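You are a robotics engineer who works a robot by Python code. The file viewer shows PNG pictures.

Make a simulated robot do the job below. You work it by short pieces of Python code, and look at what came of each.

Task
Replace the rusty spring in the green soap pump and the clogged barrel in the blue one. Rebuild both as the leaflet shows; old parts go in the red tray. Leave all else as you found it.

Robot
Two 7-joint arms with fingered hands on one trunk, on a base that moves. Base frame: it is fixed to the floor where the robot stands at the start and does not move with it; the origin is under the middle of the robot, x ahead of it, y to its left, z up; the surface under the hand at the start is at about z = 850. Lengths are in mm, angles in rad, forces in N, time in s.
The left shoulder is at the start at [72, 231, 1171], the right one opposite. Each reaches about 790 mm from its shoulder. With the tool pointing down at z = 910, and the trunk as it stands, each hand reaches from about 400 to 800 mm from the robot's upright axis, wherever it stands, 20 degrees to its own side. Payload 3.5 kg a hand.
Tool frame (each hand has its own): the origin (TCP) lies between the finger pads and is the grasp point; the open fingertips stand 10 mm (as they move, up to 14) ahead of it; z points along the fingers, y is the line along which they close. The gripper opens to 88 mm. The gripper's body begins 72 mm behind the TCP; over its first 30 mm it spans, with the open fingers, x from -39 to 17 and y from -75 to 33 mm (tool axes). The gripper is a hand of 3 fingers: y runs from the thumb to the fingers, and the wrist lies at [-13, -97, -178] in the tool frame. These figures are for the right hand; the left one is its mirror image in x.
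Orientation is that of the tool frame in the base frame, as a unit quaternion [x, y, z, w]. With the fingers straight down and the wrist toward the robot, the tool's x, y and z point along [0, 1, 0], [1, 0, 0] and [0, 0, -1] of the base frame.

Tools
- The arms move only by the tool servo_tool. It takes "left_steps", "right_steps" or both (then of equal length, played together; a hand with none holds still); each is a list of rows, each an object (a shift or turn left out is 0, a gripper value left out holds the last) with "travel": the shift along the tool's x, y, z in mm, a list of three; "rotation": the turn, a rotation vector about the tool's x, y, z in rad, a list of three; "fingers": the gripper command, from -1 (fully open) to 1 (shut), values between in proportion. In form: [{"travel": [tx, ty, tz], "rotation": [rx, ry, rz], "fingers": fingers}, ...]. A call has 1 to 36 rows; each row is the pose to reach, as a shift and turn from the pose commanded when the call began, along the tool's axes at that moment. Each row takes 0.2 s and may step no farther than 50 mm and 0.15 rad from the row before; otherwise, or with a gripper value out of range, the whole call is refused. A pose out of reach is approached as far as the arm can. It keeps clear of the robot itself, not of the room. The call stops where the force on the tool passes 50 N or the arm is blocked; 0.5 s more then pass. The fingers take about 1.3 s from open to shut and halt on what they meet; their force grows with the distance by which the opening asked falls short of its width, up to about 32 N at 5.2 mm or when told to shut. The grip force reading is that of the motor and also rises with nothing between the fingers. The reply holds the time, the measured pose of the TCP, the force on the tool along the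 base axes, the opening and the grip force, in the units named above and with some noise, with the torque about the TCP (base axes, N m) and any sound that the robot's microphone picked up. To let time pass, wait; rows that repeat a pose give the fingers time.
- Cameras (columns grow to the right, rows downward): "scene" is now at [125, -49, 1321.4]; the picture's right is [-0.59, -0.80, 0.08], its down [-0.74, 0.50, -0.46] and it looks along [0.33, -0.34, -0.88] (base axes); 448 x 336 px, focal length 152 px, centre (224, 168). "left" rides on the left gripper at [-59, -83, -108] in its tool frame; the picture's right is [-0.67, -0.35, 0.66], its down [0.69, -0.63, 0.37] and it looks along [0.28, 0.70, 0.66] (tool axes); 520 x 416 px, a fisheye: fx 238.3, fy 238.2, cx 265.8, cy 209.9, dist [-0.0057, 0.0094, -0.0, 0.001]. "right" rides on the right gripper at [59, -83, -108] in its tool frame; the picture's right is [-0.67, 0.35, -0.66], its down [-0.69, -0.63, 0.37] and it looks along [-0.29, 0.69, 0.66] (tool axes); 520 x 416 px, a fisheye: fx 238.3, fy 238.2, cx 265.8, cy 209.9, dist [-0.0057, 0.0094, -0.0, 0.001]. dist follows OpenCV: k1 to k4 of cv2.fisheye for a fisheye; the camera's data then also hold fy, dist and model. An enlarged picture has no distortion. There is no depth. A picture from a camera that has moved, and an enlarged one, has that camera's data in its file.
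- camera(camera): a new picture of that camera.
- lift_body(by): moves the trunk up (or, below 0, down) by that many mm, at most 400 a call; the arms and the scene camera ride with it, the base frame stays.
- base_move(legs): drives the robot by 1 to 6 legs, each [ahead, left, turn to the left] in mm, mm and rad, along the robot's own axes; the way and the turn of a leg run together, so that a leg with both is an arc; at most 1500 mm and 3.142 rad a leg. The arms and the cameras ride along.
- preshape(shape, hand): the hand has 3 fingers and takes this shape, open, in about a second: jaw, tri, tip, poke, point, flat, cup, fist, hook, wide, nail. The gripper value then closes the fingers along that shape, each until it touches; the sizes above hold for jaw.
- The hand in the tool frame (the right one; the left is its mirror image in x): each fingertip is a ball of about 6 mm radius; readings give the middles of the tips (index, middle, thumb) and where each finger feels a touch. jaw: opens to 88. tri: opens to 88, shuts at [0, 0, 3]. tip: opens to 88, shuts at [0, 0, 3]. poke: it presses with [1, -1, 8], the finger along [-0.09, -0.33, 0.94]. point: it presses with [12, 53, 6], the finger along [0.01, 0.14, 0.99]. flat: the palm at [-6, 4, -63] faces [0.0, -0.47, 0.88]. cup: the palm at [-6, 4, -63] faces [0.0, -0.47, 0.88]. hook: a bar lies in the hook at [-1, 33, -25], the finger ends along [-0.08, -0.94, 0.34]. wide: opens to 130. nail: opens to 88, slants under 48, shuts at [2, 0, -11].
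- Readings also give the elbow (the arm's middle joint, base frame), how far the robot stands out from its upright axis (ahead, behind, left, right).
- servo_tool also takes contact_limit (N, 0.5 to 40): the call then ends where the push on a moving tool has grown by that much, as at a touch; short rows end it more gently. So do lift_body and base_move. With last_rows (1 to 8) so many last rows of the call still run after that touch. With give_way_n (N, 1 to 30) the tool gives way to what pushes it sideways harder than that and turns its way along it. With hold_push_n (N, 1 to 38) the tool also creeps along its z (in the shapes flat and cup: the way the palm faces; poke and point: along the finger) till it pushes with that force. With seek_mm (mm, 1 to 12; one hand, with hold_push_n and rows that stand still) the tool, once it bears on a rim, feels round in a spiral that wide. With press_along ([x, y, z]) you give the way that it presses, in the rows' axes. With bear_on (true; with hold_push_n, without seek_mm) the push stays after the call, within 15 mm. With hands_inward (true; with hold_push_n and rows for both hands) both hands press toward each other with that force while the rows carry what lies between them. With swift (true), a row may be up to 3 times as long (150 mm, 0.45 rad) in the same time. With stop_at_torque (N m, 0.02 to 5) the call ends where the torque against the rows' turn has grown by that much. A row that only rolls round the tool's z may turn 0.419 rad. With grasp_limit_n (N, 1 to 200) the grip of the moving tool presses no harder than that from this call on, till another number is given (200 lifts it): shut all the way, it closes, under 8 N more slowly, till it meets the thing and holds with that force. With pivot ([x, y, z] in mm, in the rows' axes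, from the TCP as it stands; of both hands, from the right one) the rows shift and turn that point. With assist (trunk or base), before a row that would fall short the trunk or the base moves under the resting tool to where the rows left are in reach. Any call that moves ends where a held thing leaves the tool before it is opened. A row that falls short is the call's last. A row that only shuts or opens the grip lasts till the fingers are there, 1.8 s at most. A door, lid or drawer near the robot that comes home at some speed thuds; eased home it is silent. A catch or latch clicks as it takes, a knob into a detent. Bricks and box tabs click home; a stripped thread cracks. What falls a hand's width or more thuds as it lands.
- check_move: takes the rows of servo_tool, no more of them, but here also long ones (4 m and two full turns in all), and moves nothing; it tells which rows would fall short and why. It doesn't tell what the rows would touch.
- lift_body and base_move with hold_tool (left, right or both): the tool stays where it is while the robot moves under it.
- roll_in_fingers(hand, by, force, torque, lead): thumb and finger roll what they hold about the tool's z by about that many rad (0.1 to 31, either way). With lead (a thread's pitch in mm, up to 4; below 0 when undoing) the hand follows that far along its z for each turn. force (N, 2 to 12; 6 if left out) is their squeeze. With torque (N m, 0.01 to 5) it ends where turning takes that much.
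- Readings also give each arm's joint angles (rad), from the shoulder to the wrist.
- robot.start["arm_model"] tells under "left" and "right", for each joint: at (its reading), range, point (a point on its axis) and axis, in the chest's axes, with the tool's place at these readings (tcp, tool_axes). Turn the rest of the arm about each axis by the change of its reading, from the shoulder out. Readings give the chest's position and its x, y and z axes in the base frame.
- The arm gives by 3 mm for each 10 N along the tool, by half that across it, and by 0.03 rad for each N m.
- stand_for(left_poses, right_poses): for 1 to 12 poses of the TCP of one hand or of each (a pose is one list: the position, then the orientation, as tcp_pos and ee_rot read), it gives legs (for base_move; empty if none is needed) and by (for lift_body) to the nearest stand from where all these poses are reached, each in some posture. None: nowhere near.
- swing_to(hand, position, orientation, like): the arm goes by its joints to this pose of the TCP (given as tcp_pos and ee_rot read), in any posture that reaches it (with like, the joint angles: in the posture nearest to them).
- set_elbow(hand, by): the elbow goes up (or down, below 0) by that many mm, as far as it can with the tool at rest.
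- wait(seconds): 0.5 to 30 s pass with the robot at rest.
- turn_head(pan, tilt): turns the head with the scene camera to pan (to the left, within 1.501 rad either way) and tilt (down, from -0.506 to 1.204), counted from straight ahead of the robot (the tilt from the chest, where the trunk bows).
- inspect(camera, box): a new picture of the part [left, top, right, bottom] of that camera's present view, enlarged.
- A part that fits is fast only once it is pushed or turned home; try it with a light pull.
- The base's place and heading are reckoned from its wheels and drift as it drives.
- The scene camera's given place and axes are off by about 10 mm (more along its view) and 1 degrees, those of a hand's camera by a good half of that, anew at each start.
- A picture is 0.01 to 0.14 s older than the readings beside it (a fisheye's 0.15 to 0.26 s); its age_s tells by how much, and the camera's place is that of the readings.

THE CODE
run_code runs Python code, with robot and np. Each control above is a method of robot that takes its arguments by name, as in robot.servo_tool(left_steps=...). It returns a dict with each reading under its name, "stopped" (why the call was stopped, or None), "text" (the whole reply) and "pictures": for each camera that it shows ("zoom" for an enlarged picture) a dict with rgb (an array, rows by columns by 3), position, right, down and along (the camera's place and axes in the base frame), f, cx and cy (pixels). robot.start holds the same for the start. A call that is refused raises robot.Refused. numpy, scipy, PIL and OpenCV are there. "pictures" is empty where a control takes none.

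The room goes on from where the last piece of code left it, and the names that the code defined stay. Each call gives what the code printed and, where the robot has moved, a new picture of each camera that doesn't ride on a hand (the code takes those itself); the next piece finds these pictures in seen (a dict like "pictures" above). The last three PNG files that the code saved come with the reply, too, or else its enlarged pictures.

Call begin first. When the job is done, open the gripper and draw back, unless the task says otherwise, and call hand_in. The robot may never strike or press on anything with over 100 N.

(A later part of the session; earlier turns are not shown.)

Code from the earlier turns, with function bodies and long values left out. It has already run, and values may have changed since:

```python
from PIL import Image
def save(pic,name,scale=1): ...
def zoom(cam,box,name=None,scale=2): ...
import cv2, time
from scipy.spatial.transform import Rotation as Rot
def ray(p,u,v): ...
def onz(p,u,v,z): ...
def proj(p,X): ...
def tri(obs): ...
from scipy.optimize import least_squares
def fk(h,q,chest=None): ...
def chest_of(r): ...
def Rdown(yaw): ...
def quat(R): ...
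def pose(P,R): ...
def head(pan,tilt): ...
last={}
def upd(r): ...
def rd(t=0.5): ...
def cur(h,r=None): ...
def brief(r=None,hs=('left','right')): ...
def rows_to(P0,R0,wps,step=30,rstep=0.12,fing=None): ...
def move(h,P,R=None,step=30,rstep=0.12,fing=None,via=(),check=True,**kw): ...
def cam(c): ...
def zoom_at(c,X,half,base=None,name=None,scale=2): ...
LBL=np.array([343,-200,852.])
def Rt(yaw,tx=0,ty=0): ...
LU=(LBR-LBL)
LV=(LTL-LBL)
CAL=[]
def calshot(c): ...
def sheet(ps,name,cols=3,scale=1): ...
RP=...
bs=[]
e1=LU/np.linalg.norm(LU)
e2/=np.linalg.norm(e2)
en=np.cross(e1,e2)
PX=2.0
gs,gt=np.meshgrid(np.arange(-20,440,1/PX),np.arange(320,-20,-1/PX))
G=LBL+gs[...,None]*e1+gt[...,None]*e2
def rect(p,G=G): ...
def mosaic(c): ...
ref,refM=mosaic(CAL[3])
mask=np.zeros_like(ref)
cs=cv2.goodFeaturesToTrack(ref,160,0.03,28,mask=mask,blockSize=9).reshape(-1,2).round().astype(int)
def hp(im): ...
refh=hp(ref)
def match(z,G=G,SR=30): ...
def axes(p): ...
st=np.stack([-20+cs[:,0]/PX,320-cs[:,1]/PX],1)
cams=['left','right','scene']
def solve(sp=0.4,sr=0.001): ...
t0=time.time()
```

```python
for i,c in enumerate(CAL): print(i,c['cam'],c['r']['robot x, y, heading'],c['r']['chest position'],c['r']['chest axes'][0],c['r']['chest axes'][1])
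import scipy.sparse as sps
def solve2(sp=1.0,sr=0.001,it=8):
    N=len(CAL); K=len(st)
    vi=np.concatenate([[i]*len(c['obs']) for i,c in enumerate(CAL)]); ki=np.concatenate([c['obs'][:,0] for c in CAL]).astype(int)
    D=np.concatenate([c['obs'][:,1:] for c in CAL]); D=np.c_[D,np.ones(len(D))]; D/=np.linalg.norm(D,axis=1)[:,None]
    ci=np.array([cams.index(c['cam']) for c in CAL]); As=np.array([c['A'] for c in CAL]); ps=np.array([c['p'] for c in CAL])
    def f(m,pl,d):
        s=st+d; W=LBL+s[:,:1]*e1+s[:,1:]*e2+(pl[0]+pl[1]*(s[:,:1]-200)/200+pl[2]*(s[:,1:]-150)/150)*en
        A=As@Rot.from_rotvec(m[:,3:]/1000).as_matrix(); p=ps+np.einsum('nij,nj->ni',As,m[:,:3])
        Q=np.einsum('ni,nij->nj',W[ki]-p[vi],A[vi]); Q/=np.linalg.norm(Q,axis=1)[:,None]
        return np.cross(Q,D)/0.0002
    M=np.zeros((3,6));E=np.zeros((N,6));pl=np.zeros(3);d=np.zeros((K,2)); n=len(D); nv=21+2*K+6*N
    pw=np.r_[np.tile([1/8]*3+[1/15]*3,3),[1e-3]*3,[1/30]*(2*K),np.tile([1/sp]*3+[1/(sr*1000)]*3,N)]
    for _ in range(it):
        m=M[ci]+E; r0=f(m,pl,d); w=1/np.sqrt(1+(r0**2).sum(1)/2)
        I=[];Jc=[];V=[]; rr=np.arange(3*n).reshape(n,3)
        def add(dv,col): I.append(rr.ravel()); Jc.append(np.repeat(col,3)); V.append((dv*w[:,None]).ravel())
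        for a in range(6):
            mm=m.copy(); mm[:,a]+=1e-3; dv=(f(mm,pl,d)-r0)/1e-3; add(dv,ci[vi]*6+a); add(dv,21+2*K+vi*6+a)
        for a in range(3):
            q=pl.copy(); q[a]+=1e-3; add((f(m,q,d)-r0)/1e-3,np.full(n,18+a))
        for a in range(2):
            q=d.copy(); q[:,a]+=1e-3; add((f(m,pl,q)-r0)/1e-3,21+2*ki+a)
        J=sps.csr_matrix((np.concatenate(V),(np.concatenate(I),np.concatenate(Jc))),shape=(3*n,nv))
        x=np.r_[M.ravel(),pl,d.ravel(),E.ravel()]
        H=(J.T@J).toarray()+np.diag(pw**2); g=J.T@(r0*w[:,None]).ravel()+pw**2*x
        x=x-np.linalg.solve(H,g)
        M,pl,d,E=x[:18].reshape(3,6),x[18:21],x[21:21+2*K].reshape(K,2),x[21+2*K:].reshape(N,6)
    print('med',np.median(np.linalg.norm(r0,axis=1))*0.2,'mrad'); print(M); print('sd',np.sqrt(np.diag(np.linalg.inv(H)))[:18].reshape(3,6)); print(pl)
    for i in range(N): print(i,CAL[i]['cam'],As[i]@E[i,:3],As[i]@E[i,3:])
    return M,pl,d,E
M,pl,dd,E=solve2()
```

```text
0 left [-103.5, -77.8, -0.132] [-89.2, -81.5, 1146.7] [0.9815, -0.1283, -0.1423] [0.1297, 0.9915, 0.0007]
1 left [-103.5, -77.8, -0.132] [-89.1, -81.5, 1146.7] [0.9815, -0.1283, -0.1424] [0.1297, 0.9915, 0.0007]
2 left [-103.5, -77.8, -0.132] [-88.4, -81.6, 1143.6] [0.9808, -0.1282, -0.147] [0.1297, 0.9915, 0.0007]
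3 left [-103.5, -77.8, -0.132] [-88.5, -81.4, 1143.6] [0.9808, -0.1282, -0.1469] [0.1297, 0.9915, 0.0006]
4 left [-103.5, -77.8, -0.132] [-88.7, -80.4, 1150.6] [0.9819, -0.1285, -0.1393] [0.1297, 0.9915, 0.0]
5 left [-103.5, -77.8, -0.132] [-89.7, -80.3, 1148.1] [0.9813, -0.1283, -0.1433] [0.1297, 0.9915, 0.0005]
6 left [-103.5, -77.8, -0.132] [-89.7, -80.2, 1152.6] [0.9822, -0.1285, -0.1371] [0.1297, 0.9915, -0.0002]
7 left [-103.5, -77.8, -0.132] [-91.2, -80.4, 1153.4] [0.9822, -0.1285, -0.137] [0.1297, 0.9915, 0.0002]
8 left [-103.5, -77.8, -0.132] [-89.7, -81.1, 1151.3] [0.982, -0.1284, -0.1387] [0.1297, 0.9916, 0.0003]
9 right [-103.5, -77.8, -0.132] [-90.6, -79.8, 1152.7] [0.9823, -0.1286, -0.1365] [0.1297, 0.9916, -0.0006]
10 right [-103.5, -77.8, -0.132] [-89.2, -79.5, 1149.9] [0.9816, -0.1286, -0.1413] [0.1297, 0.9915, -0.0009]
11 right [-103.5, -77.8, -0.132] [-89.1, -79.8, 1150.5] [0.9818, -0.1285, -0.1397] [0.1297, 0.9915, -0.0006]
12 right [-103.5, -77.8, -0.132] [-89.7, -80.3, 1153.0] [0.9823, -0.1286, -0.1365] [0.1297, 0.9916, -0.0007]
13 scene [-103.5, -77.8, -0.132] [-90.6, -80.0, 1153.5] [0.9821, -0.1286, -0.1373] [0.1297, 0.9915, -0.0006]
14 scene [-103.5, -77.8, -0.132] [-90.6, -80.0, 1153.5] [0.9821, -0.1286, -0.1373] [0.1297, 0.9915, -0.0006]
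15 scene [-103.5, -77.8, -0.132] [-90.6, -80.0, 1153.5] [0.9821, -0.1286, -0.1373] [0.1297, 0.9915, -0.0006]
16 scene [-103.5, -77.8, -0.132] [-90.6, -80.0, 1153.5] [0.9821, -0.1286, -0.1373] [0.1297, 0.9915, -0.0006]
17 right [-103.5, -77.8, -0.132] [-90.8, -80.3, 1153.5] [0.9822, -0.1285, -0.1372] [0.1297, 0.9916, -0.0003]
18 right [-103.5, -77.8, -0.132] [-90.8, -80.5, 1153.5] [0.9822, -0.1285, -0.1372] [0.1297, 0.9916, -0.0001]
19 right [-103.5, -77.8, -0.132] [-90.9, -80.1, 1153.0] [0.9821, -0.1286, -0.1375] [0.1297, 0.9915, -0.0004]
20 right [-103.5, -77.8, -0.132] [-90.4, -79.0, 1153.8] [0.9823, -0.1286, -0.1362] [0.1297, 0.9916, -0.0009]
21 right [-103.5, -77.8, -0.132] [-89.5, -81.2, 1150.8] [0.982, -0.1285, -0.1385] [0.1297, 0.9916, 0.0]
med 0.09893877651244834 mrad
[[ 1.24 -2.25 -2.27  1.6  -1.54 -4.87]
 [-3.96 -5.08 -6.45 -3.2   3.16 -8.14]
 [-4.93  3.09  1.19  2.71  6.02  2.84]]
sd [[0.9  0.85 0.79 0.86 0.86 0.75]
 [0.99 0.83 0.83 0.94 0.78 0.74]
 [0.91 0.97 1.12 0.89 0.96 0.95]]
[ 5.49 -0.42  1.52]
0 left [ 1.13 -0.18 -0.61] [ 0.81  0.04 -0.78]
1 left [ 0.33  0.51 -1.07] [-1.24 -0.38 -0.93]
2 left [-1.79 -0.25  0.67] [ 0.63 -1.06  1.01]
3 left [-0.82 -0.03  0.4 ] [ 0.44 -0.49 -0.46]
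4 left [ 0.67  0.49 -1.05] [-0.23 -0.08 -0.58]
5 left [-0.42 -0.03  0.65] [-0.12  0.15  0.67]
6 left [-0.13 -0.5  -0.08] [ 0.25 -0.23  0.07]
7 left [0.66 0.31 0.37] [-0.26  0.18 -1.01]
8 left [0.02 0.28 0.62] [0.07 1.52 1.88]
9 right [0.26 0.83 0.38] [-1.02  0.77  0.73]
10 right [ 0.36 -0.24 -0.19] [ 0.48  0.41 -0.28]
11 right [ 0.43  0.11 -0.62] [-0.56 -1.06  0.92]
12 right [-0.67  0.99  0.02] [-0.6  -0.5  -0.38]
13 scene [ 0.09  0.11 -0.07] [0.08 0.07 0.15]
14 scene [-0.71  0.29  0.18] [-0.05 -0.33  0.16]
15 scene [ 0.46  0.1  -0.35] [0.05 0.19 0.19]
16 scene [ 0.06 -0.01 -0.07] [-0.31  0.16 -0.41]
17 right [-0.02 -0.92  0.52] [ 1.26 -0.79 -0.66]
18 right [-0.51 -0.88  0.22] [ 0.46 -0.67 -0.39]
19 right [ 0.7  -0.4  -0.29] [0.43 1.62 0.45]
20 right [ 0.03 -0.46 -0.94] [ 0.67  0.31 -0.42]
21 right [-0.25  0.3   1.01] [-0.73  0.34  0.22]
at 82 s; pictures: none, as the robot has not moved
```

```python
from PIL import ImageDraw
MC={c:M[i].copy() for i,c in enumerate(cams)}
def fix(p,c):
    if p.get('fixed'): return p
    q=dict(p); A=axes(p); m=MC[c]
    q['raw']=(np.array(p['position']),A)
    q['position']=np.array(p['position'])+A@m[:3]; B=A@Rot.from_rotvec(m[3:]/1000).as_matrix()
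    q['right'],q['down'],q['along']=B.T; q['fixed']=True; q['cam']=c
    return q
def fcam(c): return fix(cam(c),c)
def shot(c,X,rad,b=None):
    b=b or fcam(c); X=np.array(X,float); d=X-b['position']; dist=np.linalg.norm(d); d/=dist
    a=np.cross(d,[0.3,0.2,1]); a/=np.linalg.norm(a); e=np.cross(d,a)
    t=np.linspace(0,2*np.pi,24); uv=proj(b,X+rad*(np.cos(t)[:,None]*a+np.sin(t)[:,None]*e))
    H,W=b['rgb'].shape[:2]
    lo=np.maximum(np.floor(uv.min(0)),0); hi=np.minimum(np.ceil(uv.max(0)),[W,H])
    p=fix(zoom(c,[lo[0],lo[1],hi[0],hi[1]]),c); p['tool']={h:cur(h) for h in('left','right')}
    return p
def plane_img(p,O,ax,ay,w,h,s):
    gx,gy=np.meshgrid(np.arange(-w,w,1/s),np.arange(h,-h,-1/s))
    Gp=O+gx[...,None]*ax+gy[...,None]*ay; uv=proj(p,Gp).astype(np.float32)
    return cv2.remap(np.asarray(p['rgb']).astype(np.uint8),uv[...,0],uv[...,1],cv2.INTER_CUBIC)
def side(p,X,w=30,h=40,s=8,circ=(),pts=(),gain=None):
    X=np.array(X,float); d=X-p['position']; el=np.degrees(np.arctan2(-d[2],np.hypot(d[0],d[1]))); d[2]=0; d/=np.linalg.norm(d)
    ax=np.array([d[1],-d[0],0]); ay=np.array([0,0,1.])
    a=plane_img(p,X,ax,ay,w,h,s)
    if gain: a=np.clip((a.astype(float)-np.percentile(a,2))*255/(np.percentile(a,99.5)-np.percentile(a,2)),0,255).astype(np.uint8)
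    im=Image.fromarray(a); D=ImageDraw.Draw(im)
    def to(P):
        P=np.atleast_2d(P); o=p['position']; t=((X-o)@d)/((P-o)@d); Q=o+(P-o)*t[:,None]-X
        return np.c_[(Q@ax+w)*s,(h-Q[:,2])*s]
    for x in range(-int(w//5)*5,int(w)+1,5):
        u=(x+w)*s; D.line([u,im.height-10,u,im.height],fill=(255,255,0)); D.line([u,0,u,6],fill=(255,255,0))
        if x%10==0: D.text((u-6,im.height-22),str(x),fill=(255,255,0))
    for z in range(int(np.ceil((X[2]-h)/5))*5,int(X[2]+h)+1,5):
        v=(h-(z-X[2]))*s; D.line([0,v,8,v],fill=(255,255,0))
        if z%10==0: D.text((10,v-5),str(z),fill=(255,255,0))
    for v in range(0,im.height,12): D.line([w*s,v,w*s,v+2],fill=(255,0,0))
    t=np.linspace(0,2*np.pi,40)
    for C,r_ in circ:
        for u,v in to(np.array(C)+r_*np.c_[np.cos(t),np.sin(t),0*t]): D.ellipse([u-.7,v-.7,u+.7,v+.7],fill=(255,0,255))
    for P in pts:
        u,v=to(np.array(P,float))[0]; D.line([u-4,v,u+4,v],fill=(0,255,0)); D.line([u,v-4,u,v+4],fill=(0,255,0))
    D.text((45,8),'%s el%.0f ax(%.2f,%.2f) X(%.1f,%.1f)'%(p['cam'],el,ax[0],ax[1],X[0],X[1]),fill=(255,255,0))
    return np.array(im)
def top(p,X,w=30,s=8,circ=(),pts=(),h=None):
    h=h or w
    X=np.array(X,float); a=plane_img(p,X,np.array([0,-1.,0]),np.array([1.,0,0]),w,h,s)
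    im=Image.fromarray(a); D=ImageDraw.Draw(im); stp=5 if w<=60 else 25
    def to(P):
        P=np.atleast_2d(P); o=p['position']; t=(X[2]-o[2])/(P[:,2]-o[2]); Q=o+(P-o)*t[:,None]-X
        return np.c_[(w-Q[:,1])*s,(h-Q[:,0])*s]
    for y in range(int(np.ceil((X[1]-w)/stp))*stp,int(X[1]+w)+1,stp):
        u=(w-(y-X[1]))*s; D.line([u,im.height-8,u,im.height],fill=(255,255,0))
        if y%(2*stp)==0: D.text((u-10,im.height-20),str(y),fill=(255,255,0))
    for x in range(int(np.ceil((X[0]-h)/stp))*stp,int(X[0]+h)+1,stp):
        v=(h-(x-X[0]))*s; D.line([0,v,8,v],fill=(255,255,0))
        if x%(2*stp)==0: D.text((10,v-5),str(x),fill=(255,255,0))
    t=np.linspace(0,2*np.pi,40)
    for C,r_ in circ:
        for u,v in to(np.array(C)+r_*np.c_[np.cos(t),np.sin(t),0*t]): D.ellipse([u-.7,v-.7,u+.7,v+.7],fill=(255,0,255))
    for P in pts:
        u,v=to(np.array(P,float))[0]; D.line([u-4,v,u+4,v],fill=(0,255,0)); D.line([u,v-4,u,v+4],fill=(0,255,0))
    D.text((45,8),'%s top z%.1f'%(p['cam'],X[2]),fill=(255,255,0))
    return np.array(im)
rd()
GR=np.array([279,-25,0.]); YE=np.array([267,-111,0.]); BL=np.array([255,-198,0.])
def Z(P,z): return np.array([P[0],P[1],z],float)
out=[]
for P in (GR,BL):
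    for c in ('scene','right'):
        p=shot(c,Z(P,1005),75); out.append(side(p,Z(P,1005),35,70,6))
sheet(out,'a.png',4)
```

```text
at 82 s; pictures: scene, a.png
```

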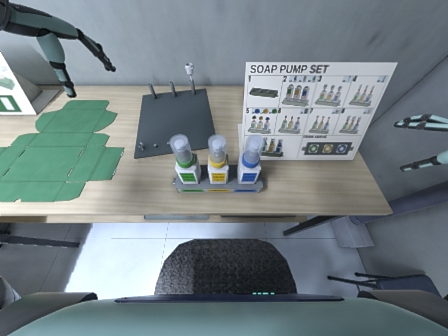

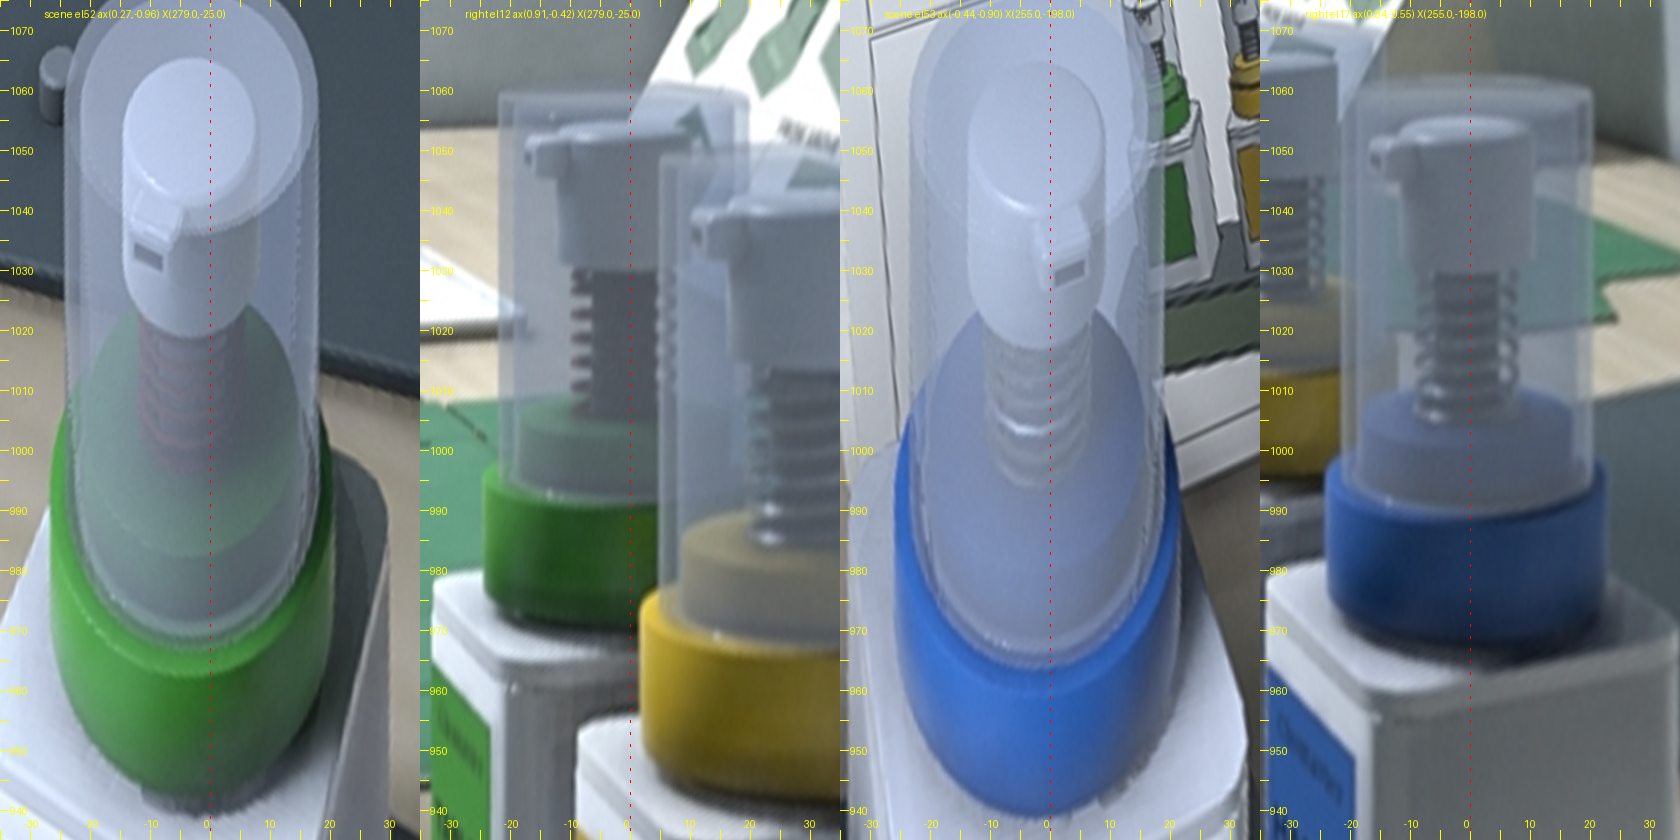

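```python
GR=np.array([279.2,-21.7,0]); BL=np.array([255.7,-195.8,0]); YE=(GR+BL)/2
def fw(w): return float(np.clip(1-w/44,-1,1))
def goto(h,P,R=None,tol=0.35,n=3,**kw):
    if R is None: R=cur(h)[1]
    r=move(h,P,R,**kw)
    if r['stopped']: return r
    for i in range(n):
        r=rd(0.5); P0,R0=cur(h)
        if np.linalg.norm(P0-P)<tol and Rot.from_matrix(R0.T@R).magnitude()<0.005: break
        r=move(h,P,R,check=False)
        if r['stopped']: return r
    else: r=rd(0.5)
    return r
def reach(h,P,R,via=()):
    P0,R0=cur(h); rows=rows_to(P0,R0,list(via)+[(P,R)],100,0.3)
    return robot.check_move(**{h+'_steps':rows})['text'].split('\n')[0]
for yaw in (-0.9,-1.2,-1.5):
    for n,P in dict(g=Z(GR,1040),gup=Z(GR,1130),b=Z(BL,1040),blow=Z(BL,985),bup=Z(BL,1150),peg1=[447,173,875],mat=[520,50,870],mat2=[560,130,900]).items():
        t=reach('left',P,Rdown(yaw))
        if 'every' not in t: print(yaw,n,t)
YW=-1.15
goto('left',Z(GR,1090),Rdown(YW),fing=fw(62),via=[(Z(GR,1130),Rdown(YW))]); brief()
print(last['left_fingertips'])
save(fcam('left'),'a.png',2)
```

```text
left [ 280.5  -23.1 1089.5] z [-0.001, 0.004, -1.0] yaw -1.148 F [-0.3, -0.3, -0.3] T [0.01, 0.01, 0.01] w 65.1 g 0.1 elb [237.4, 333.4, 1155.8]
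right [ 197.9 -518.6 1059.3] z [0.489, 0.385, -0.783] yaw 0.084 F [-1.0, -0.6, 0.0] T [0.0, 0.01, 0.0] w 87.6 g 0.2 elb [76.0, -473.0, 1391.3]
[[-5.1, 37.6, 3.9], [9.2, 37.6, 2.6], [-0.6, -37.8, 4.0]]
at 89 s; pictures: scene, a.png
```

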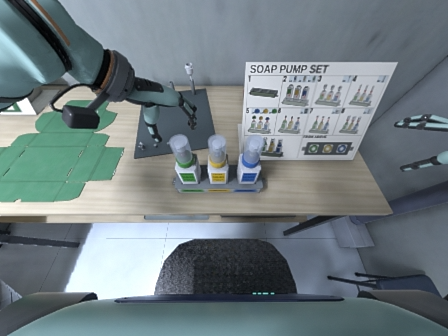

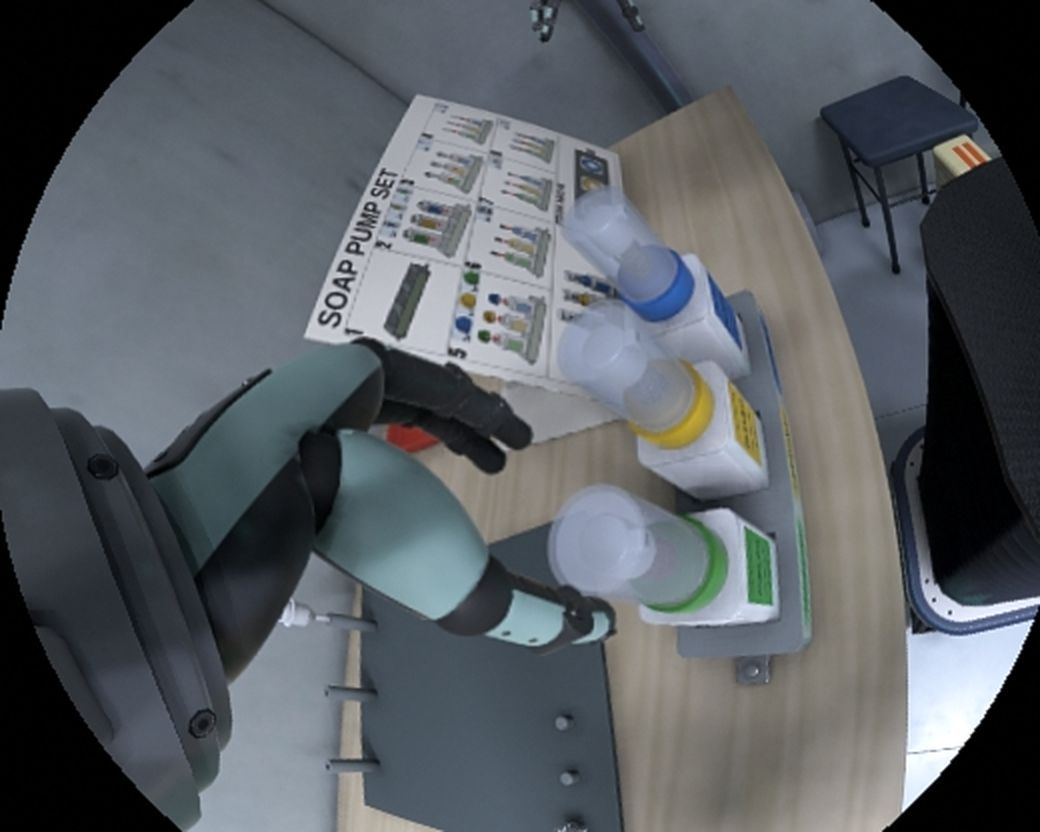

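```python
def rel(h,d=(0,0,0),rot=(0,0,0),n=1,fing=None,hold=0,**kw):
    P0,R0=cur(h); rows=[]
    for i in range(1,n+1):
        row={'travel':(R0.T@np.array(d,float)*i/n).tolist(),'rotation':(R0.T@np.array(rot,float)*i/n).tolist()}
        if fing is not None: row['fingers']=float(fing)
        rows.append(row)
    rows+= [rows[-1]]*hold
    r=upd(robot.servo_tool(**{h+'_steps':rows},**kw))
    if r['stopped']: print('STOPPED',r['stopped'])
    return r
for i in range(4): print(rd(0.5)['left_tcp_pos'])
for d in [(-0.5,0,0)]*4+[(0.5,0,0)]*4+[(0,0.5,0)]*4+[(0,-0.5,0)]*3+[(0,0,5),(0,0,5),(0,0,-5),(0,0,-5)]:
    r=rel('left',d); a=r['left_tcp_pos']; r=rd(0.5); print(d,a,r['left_tcp_pos'],r['left_ee_rot'],r['left_elbow'],r['chest position'])
```

```text
[280.5, -23.1, 1089.4]
[280.5, -23.1, 1089.4]
[280.5, -23.2, 1089.4]
[280.5, -23.1, 1089.4]
(-0.5, 0, 0) [280.5, -23.1, 1089.5] [280.5, -23.1, 1089.4] [0.978, 0.21, 0.0, -0.002] [237.4, 333.4, 1155.8] [-89.3, -81.6, 1150.8]
(-0.5, 0, 0) [279.0, -24.2, 1090.5] [279.0, -24.2, 1090.5] [0.978, 0.21, 0.0, -0.002] [234.3, 334.9, 1157.8] [-89.3, -81.6, 1150.8]
(-0.5, 0, 0) [279.4, -24.3, 1090.1] [279.6, -24.3, 1090.3] [0.978, 0.21, 0.001, -0.002] [234.7, 330.6, 1153.8] [-91.9, -81.6, 1154.6]
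(-0.5, 0, 0) [277.2, -22.8, 1089.1] [277.1, -22.8, 1089.2] [0.978, 0.21, 0.0, -0.002] [234.7, 330.6, 1153.8] [-91.9, -81.6, 1154.6]
(0.5, 0, 0) [277.4, -22.3, 1088.8] [279.2, -23.1, 1090.4] [0.978, 0.21, 0.0, -0.002] [232.5, 334.7, 1154.5] [-91.9, -81.6, 1154.6]
(0.5, 0, 0) [279.1, -23.2, 1090.6] [279.0, -23.3, 1090.5] [0.978, 0.21, 0.0, -0.002] [237.7, 334.2, 1154.2] [-91.9, -81.6, 1154.6]
(0.5, 0, 0) [279.1, -23.7, 1090.1] [279.2, -23.7, 1090.2] [0.978, 0.21, 0.0, -0.002] [235.2, 327.5, 1151.4] [-91.9, -81.6, 1154.6]
(0.5, 0, 0) [279.2, -23.7, 1090.2] [279.2, -23.7, 1090.2] [0.978, 0.21, 0.0, -0.002] [235.2, 327.5, 1151.4] [-91.9, -81.6, 1154.6]
(0, 0.5, 0) [280.5, -22.5, 1090.4] [280.5, -22.5, 1090.4] [0.978, 0.21, 0.0, -0.002] [235.2, 327.5, 1151.4] [-91.9, -81.6, 1154.6]
(0, 0.5, 0) [280.8, -22.0, 1090.0] [279.8, -22.2, 1090.3] [0.978, 0.21, 0.0, -0.002] [232.8, 334.7, 1152.4] [-91.9, -81.6, 1154.6]
(0, 0.5, 0) [280.4, -22.1, 1089.9] [280.4, -22.1, 1089.9] [0.978, 0.21, 0.0, -0.002] [232.8, 334.7, 1152.4] [-91.9, -81.6, 1154.6]
(0, 0.5, 0) [280.4, -22.1, 1089.9] [280.4, -22.1, 1089.9] [0.978, 0.21, 0.0, -0.002] [232.8, 334.7, 1152.4] [-91.9, -81.6, 1154.6]
(0, -0.5, 0) [281.5, -20.8, 1090.5] [281.6, -20.8, 1090.5] [0.978, 0.21, 0.0, -0.002] [232.3, 331.8, 1156.4] [-91.9, -81.6, 1154.6]
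(0, -0.5, 0) [281.7, -21.2, 1090.1] [281.7, -21.2, 1090.1] [0.978, 0.21, 0.0, -0.002] [236.2, 333.0, 1152.5] [-91.9, -81.6, 1154.6]
(0, -0.5, 0) [279.8, -23.8, 1090.3] [280.0, -24.2, 1090.1] [0.978, 0.21, 0.0, -0.002] [232.8, 333.6, 1152.1] [-91.9, -81.6, 1154.6]
(0, 0, 5) [280.8, -21.3, 1096.0] [280.9, -21.3, 1095.9] [0.978, 0.21, 0.0, -0.002] [232.4, 329.8, 1156.1] [-91.9, -81.6, 1154.6]
(0, 0, 5) [280.7, -21.5, 1099.9] [280.7, -21.5, 1099.9] [0.978, 0.21, 0.0, -0.002] [238.0, 331.2, 1159.3] [-91.9, -81.6, 1154.6]
(0, 0, -5) [281.1, -20.1, 1096.0] [281.2, -20.5, 1095.7] [0.978, 0.21, 0.0, -0.002] [235.3, 334.9, 1158.7] [-91.9, -81.6, 1154.6]
(0, 0, -5) [279.7, -22.5, 1091.9] [279.6, -22.5, 1092.0] [0.978, 0.21, 0.0, -0.002] [233.5, 335.0, 1154.3] [-91.9, -81.6, 1154.6]
at 109 s; pictures: scene
```

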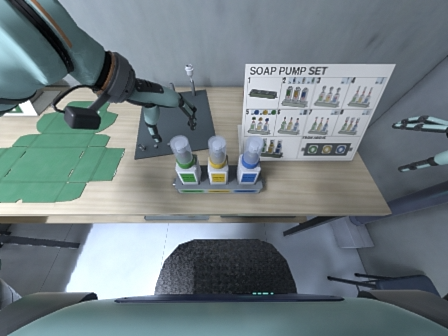

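```python
CMD={h:cur(h) for h in('left','right')}
CMD['left']=(np.array([280.4,-22.3,1090.5]),CMD['left'][1])
def blend(h,P,R,a):
    Pm,Rm=cur(h)
    if np.linalg.norm(Pm-P)>6 and a>0: a=1
    CMD[h]=(P+a*(Pm-P),R@Rot.from_rotvec(a*Rot.from_matrix(R.T@Rm).as_rotvec()).as_matrix())
def mv(h,P,R=None,step=30,rstep=0.12,fing=None,via=(),check=True,a=0.25,hold=0,**kw):
    P0,R0=CMD[h]; P=np.array(P,float)
    if R is None: R=via[-1][1] if len(via) and via[-1][1] is not None else R0
    rows=rows_to(P0,R0,list(via)+[(P,R)],step,rstep,fing); rows+=[rows[-1]]*hold
    assert len(rows)<=36,len(rows)
    if check:
        c=robot.check_move(**{h+'_steps':rows})
        if 'every row is in reach' not in c['text']:
            print('CHECK:',c['text'].split('\n')[0]); raise RuntimeError('check')
    r=upd(robot.servo_tool(**{h+'_steps':rows},**kw))
    if r['stopped']: print('STOPPED',r['stopped']); CMD[h]=cur(h)
    else: blend(h,P,R,a)
    return r
def dmv(h,d,**kw): return mv(h,CMD[h][0]+np.array(d,float),**kw)
def settle(h,P,R=None,tol=0.7,n=5):
    for i in range(n):
        rd(0.5); e=cur(h)[0]-P
        if np.linalg.norm(e[:2])<tol and abs(e[2])<1.2: break
        blend(h,*CMD[h],0.4); mv(h,P,R,check=False,a=0)
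    else: rd(0.5)
    return cur(h)[0]-P
def grip(h,f,lim=None,n=2,**kw):
    if lim: kw['grasp_limit_n']=lim
    r=upd(robot.servo_tool(**{h+'_steps':[{'fingers':float(f)}]*n},**kw)); return r
def tips(h):
    P,R=cur(h); return P+np.array(last[h+'_fingertips'])@R.T
def views(X,w=30,h=40,s=7,cs=('scene','left','right'),name='a.png',**kw):
    ps=[shot(c,X,max(w,h)*1.1) for c in cs]
    sheet([side(p,X,w,h,s,**kw) for p in ps],name,len(ps)); return ps
ps=views(Z(GR,1025),35,55,6,name='b.png',circ=[(Z(GR,1059),21),(Z(GR,996),21)])
mv('left',Z(GR,1040),Rdown(YW),step=8,contact_limit=4); print(settle('left',Z(GR,1040))); brief(hs=['left'])
ps=views(Z(GR,1035),50,55,5,pts=tips('left'))
```

```text
[ 0.3 -0.1  0.6]
left [ 279.5  -21.8 1040.6] z [-0.001, -0.004, -1.0] yaw -1.156 F [0.2, 1.0, -0.1] T [0.01, 0.02, -0.02] w 65.1 g 0.1 elb [223.8, 338.7, 1112.3]
at 115 s; pictures: scene, b.png, a.png
```

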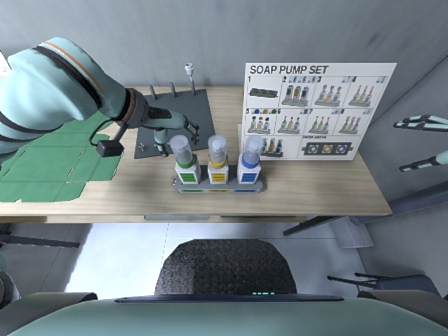

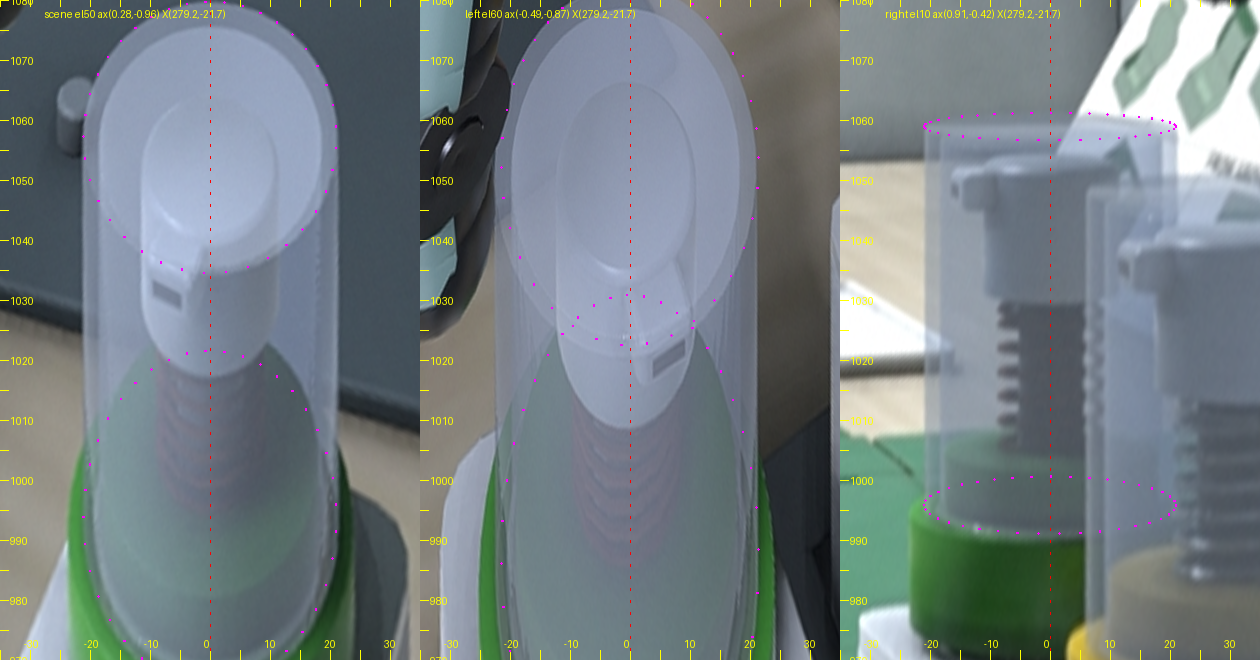

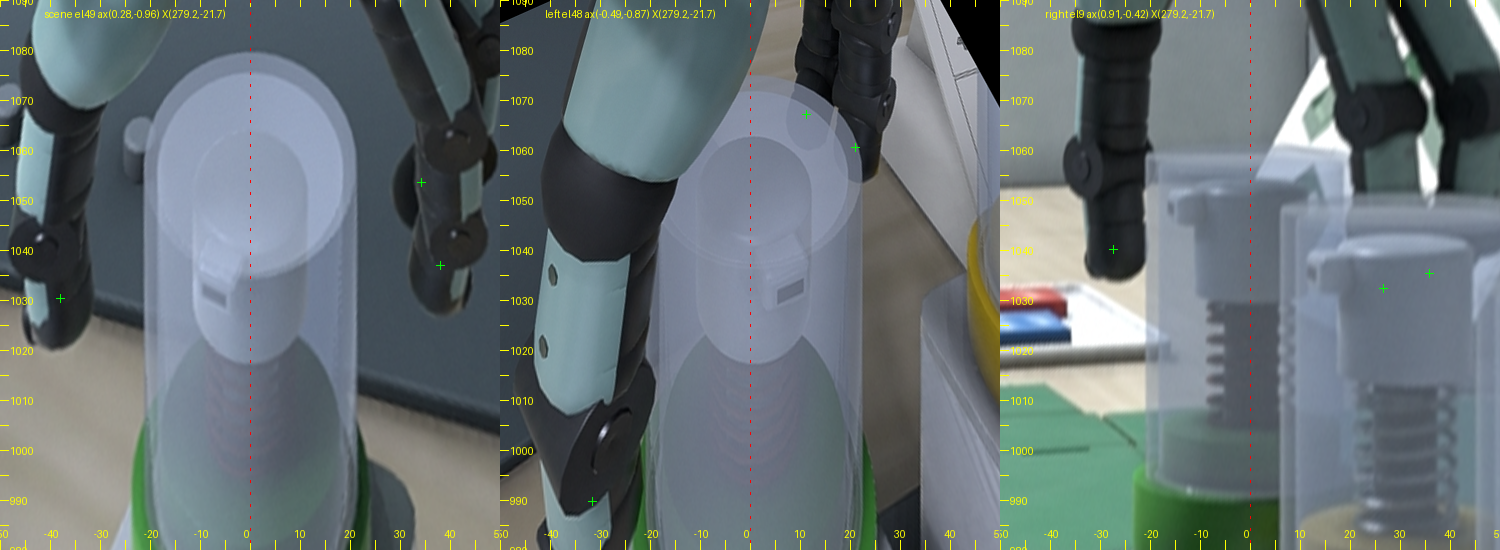

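```python
r=grip('left',1,lim=14); print(r['text'])
for i in range(4):
    r=dmv('left',[0,0,2],a=0,check=False,hold=2); brief(hs=['left'])
ps=views(Z(GR,1005),35,70,6,circ=[(Z(GR,1059),21),(Z(GR,996),23.5),(Z(GR,975),23.5)])
```

```text
time: 117.2
left_tcp_pos: [279.4, -21.8, 1040.7]
left_ee_rot: [0.979, 0.206, -0.001, 0.002]
left_ft_force: [-0.6, 0.4, -0.1]
left_mean force: [0.09, 0.16, 0.21]
left_ft_torque: [-0.03, -0.02, 0.01]
left_grip_width: 34.1
left_gripper_force: 11.6
left_shape: jaw
left_fingertips: [[-5.0, 23.4, 2.4], [9.3, 21.9, 2.7], [0.2, -25.4, 2.8]]
left_touch: [[-3.7, 19.5, 3.5], [8.2, 18.6, 3.3], [-0.8, -21.2, 3.4]]
left_joint angles: [1.096, 1.105, -0.564, 2.382, 1.918, -1.602, 0.89]
left_elbow: [223.8, 338.7, 1112.3]
right_tcp_pos: [197.9, -518.7, 1059.2]
right_ee_rot: [0.601, 0.728, 0.321, 0.071]
right_ft_force: [0.6, 0.1, 0.5]
right_mean force: [-0.03, -0.03, -0.02]
right_ft_torque: [0.04, 0.0, 0.0]
right_grip_width: 87.6
right_gripper_force: 0.1
right_shape: jaw
right_fingertips: [[5.4, 49.2, 1.8], [-8.8, 50.1, 3.2], [0.0, -49.3, 1.2]]
right_joint angles: [2.585, 0.955, 2.257, 2.236, 0.935, 1.981, -0.075]
right_elbow: [76.2, -474.7, 1393.8]
left joints allow a turn about the tool's z of: [1.396, -2.443]
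trunk travel left (down, up): [-230.0, 225.0]
robot x, y, heading: [-103.5, -77.8, -0.132]
stands out: [414.0, 248.0, 529.0, 559.0]
chest position: [-90.2, -81.1, 1151.1]
chest axes: [[0.9822, -0.1284, -0.1373], [0.1297, 0.9915, 0.0004], [0.1361, -0.0182, 0.9905]]
head pan, tilt: [0.0, 0.899]
left [ 278.8  -20.9 1041.8] z [-0.001, -0.004, -1.0] yaw -1.156 F [0.4, -0.2, -0.5] T [0.0, 0.0, 0.01] w 33.9 g 14.4 elb [227.2, 339.4, 1114.1]
  > left_touch: [[-4.5, 18.7, 2.5], [8.6, 18.7, 2.6], [-1.7, -21.0, 2.2]]
left [ 280.1  -21.9 1044.3] z [-0.001, -0.004, -1.0] yaw -1.156 F [0.7, 0.1, 0.5] T [0.01, -0.01, -0.02] w 34.2 g 14.2 elb [227.2, 338.8, 1118.8]
  > left_touch: [[-4.2, 19.5, 3.0], [7.5, 17.5, 3.3], [-1.7, -20.9, 2.2]]
left [ 278.6  -21.3 1046.1] z [-0.001, -0.004, -1.0] yaw -1.156 F [-0.7, 0.8, -0.5] T [-0.01, 0.03, 0.0] w 34.2 g 14.2 elb [227.9, 341.3, 1119.8]
  > left_touch: [[-4.8, 19.3, 2.9], [7.2, 17.8, 3.2], [-2.0, -20.9, 1.6]]
left [ 277.4  -21.5 1048.4] z [-0.001, -0.004, -1.0] yaw -1.156 F [0.0, -0.5, 0.6] T [0.04, 0.01, -0.01] w 34.2 g 14.4 elb [227.4, 338.0, 1120.1]
  > left_touch: [[-5.2, 18.7, 2.8], [6.4, 17.8, 2.9], [0.0, -21.0, 2.3]]
at 121 s; pictures: scene, a.png
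```

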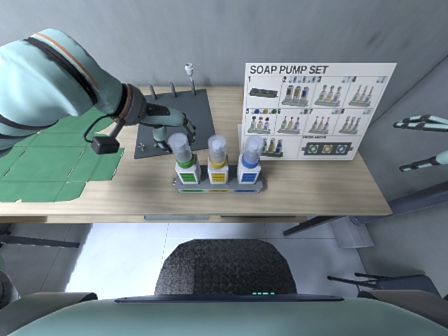

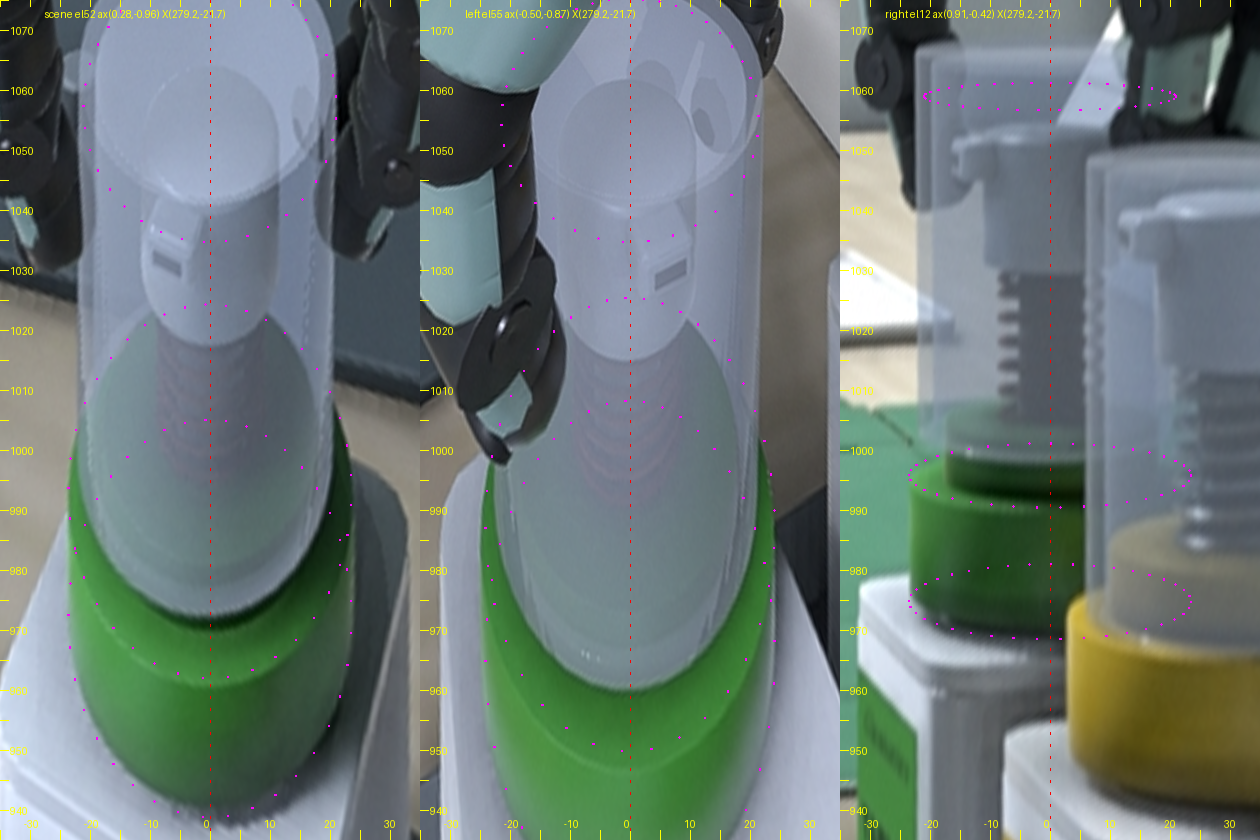

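```python
r=mv('left',Z(GR,1118)+[-0.6,0,0],Rdown(YW),step=5,contact_limit=4); brief(hs=['left'])
r=mv('left',[420,60,1118],Rdown(YW),step=25); rd(); brief(hs=['left'])
pl_=shot('left',[455,122,860],90); ps_=shot('scene',[455,122,860],90)
sheet([top(pl_,[455,122,856],80,4),top(ps_,[455,122,856],80,4)],'a.png',2)
save(fcam('left'),'b.png',2)
```

```text
left [ 279.1  -22.3 1116.7] z [0.0, -0.002, -1.0] yaw -1.146 F [0.3, -0.3, -0.5] T [0.02, -0.04, 0.01] w 34.5 g 14.2 elb [236.6, 330.2, 1173.1]
  > left_touch: [[-3.9, 18.7, 2.2], [7.5, 18.0, 3.9], [-1.3, -22.1, 2.4]]
left [ 418.    61.6 1117.7] z [-0.001, -0.004, -1.0] yaw -1.146 F [0.7, -0.1, 0.2] T [0.01, 0.02, 0.0] w 34.5 g 13.6 elb [229.5, 342.3, 1148.6]
  > left_touch: [[-3.9, 19.0, 3.3], [7.8, 17.9, 2.6], [-0.6, -22.3, 1.6]]
at 126 s; pictures: scene, a.png, b.png
```

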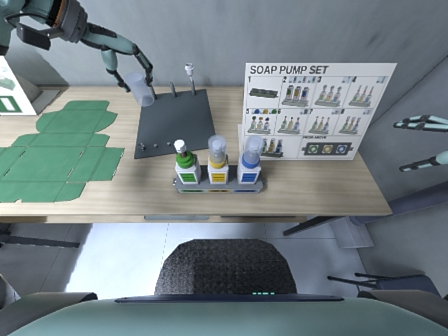

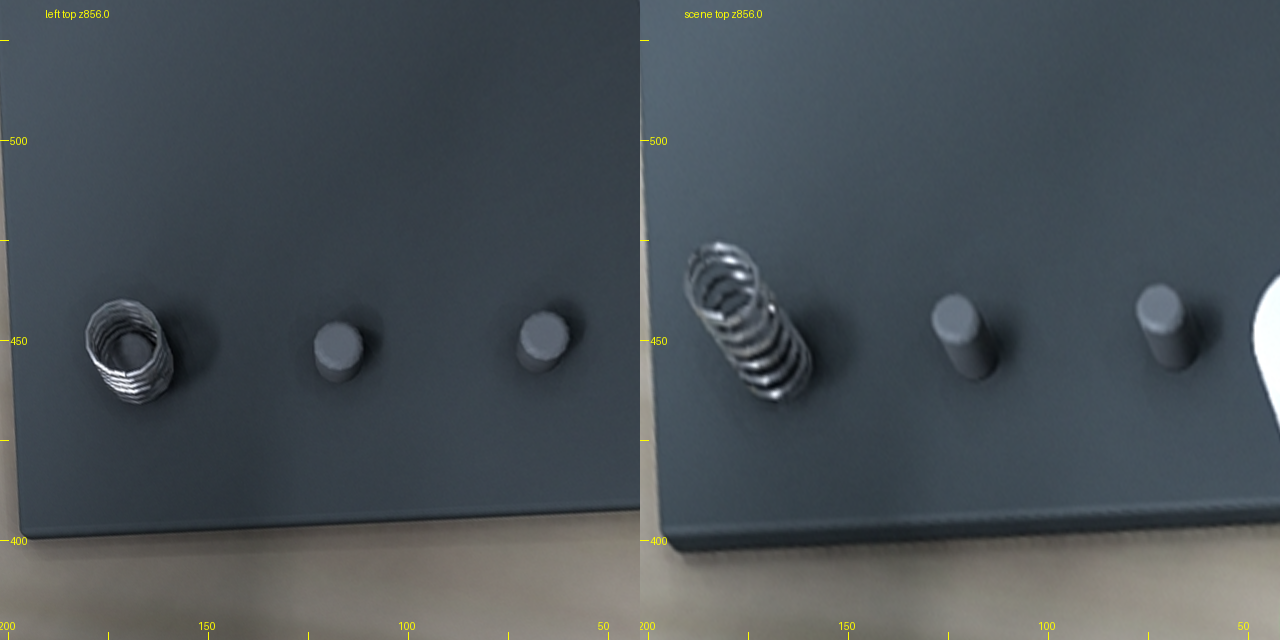

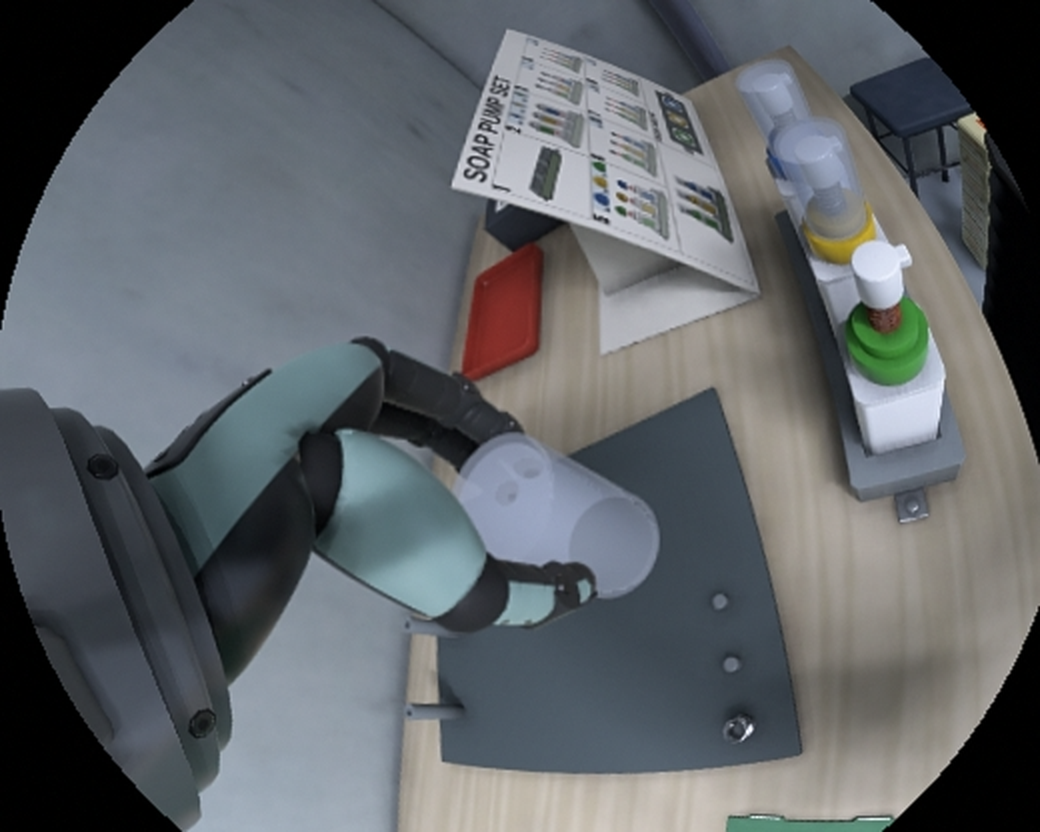

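```python
COV=np.array([545,130,0.])
print(reach('left',Z(COV,900),Rdown(YW),via=[(Z(COV,1000),Rdown(YW))]))
mv('left',Z(COV,920),Rdown(YW),via=[(Z(COV,1030),Rdown(YW))]); rd(); brief(hs=['left'])
r=mv('left',Z(COV,897),step=1.5,contact_limit=2); brief(hs=['left'])
rd(); brief(hs=['left'])
ps=views(Z(COV,890),45,50,6,cs=('scene','left'))
```

```text
every row is in reach
left [546.8 128.2 921.3] z [-0.002, 0.002, -1.0] yaw -1.152 F [0.1, -1.5, -0.2] T [-0.02, 0.0, 0.0] w 34.5 g 14.5 elb [238.1, 291.9, 1051.5]
  > left_touch: [[-4.5, 18.4, 3.2], [8.2, 17.5, 2.4], [-0.9, -21.1, 2.2]]
STOPPED stopped in row 15 (left hand): the force on the tool changed by as much as was asked; the commanded pose now lies on the row's line, as far along as the tool got
left [545.9 128.4 902.4] z [-0.002, 0.002, -1.0] yaw -1.152 F [-0.5, 0.5, -0.6] T [-0.02, 0.02, 0.0] w 34.5 g 13.9 elb [235.8, 287.3, 1043.5]
STOPPED stopped in row 15 (left hand): the force on the tool changed by as much as was asked; the commanded pose now lies on the row's line, as far along as the tool got
  > left_touch: [[-4.3, 19.6, 3.4], [7.8, 17.6, 3.1], [-1.8, -21.1, 2.2]]
left [544.5 128.  901.4] z [-0.002, 0.002, -1.0] yaw -1.152 F [0.4, -0.4, 1.8] T [-0.06, 0.02, 0.0] w 34.5 g 14.0 elb [234.6, 289.6, 1040.9]
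  > left_touch: [[-3.5, 19.4, 2.7], [8.2, 18.6, 3.9], [-0.3, -20.9, 2.5]]
at 134 s; pictures: scene, a.png
```

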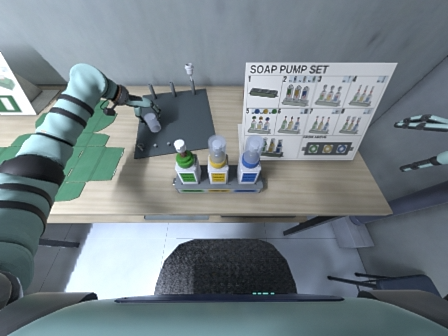

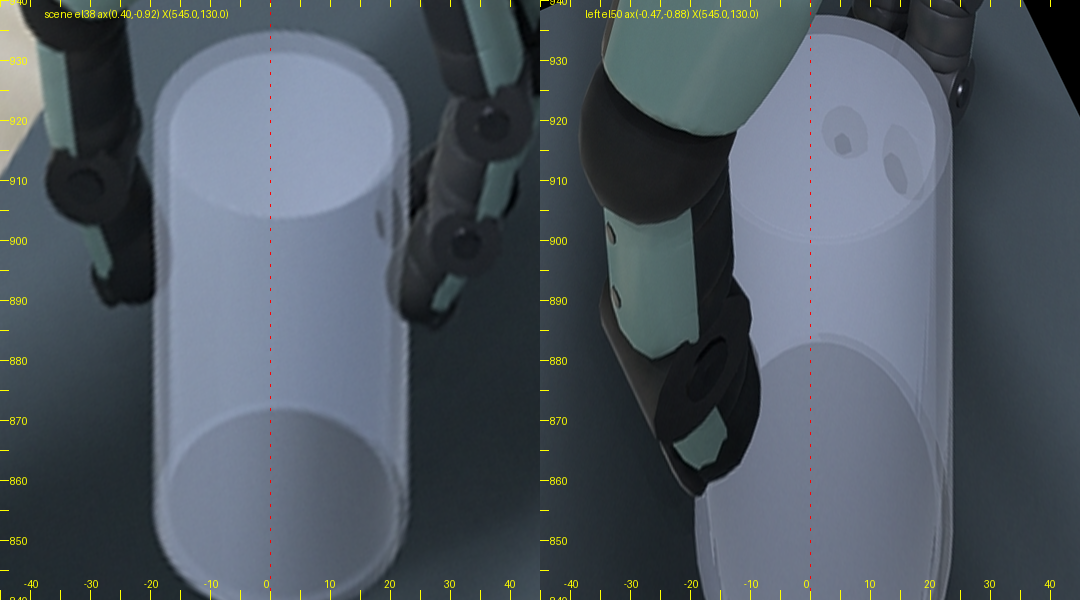

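```python
COVP=cur('left')[0].copy()
grip('left',fw(62),n=3)
mv('left',Z(COVP,960),Rdown(YW),step=12)
mv('left',Z(GR,1085),Rdown(YW),via=[([480,90,1100],Rdown(YW)),(Z(GR,1110),Rdown(YW))],fing=fw(44))
settle('left',Z(GR,1085))
p0=views(Z(GR,1025),25,40,9,name='b.png')
mv('left',Z(GR,1045),step=6,contact_limit=4); print(settle('left',Z(GR,1045))); brief(hs=['left'])
ps=views(Z(GR,1035),40,40,6,pts=tips('left'))
```

```text
[ 0.2 -0.1 -0.7]
left [ 279.4  -21.8 1044.3] z [-0.0, 0.002, -1.0] yaw -1.150 F [0.2, 0.5, 0.0] T [-0.01, -0.01, -0.01] w 44.1 g 0.2 elb [226.5, 339.0, 1119.0]
at 153 s; pictures: scene, b.png, a.png
```

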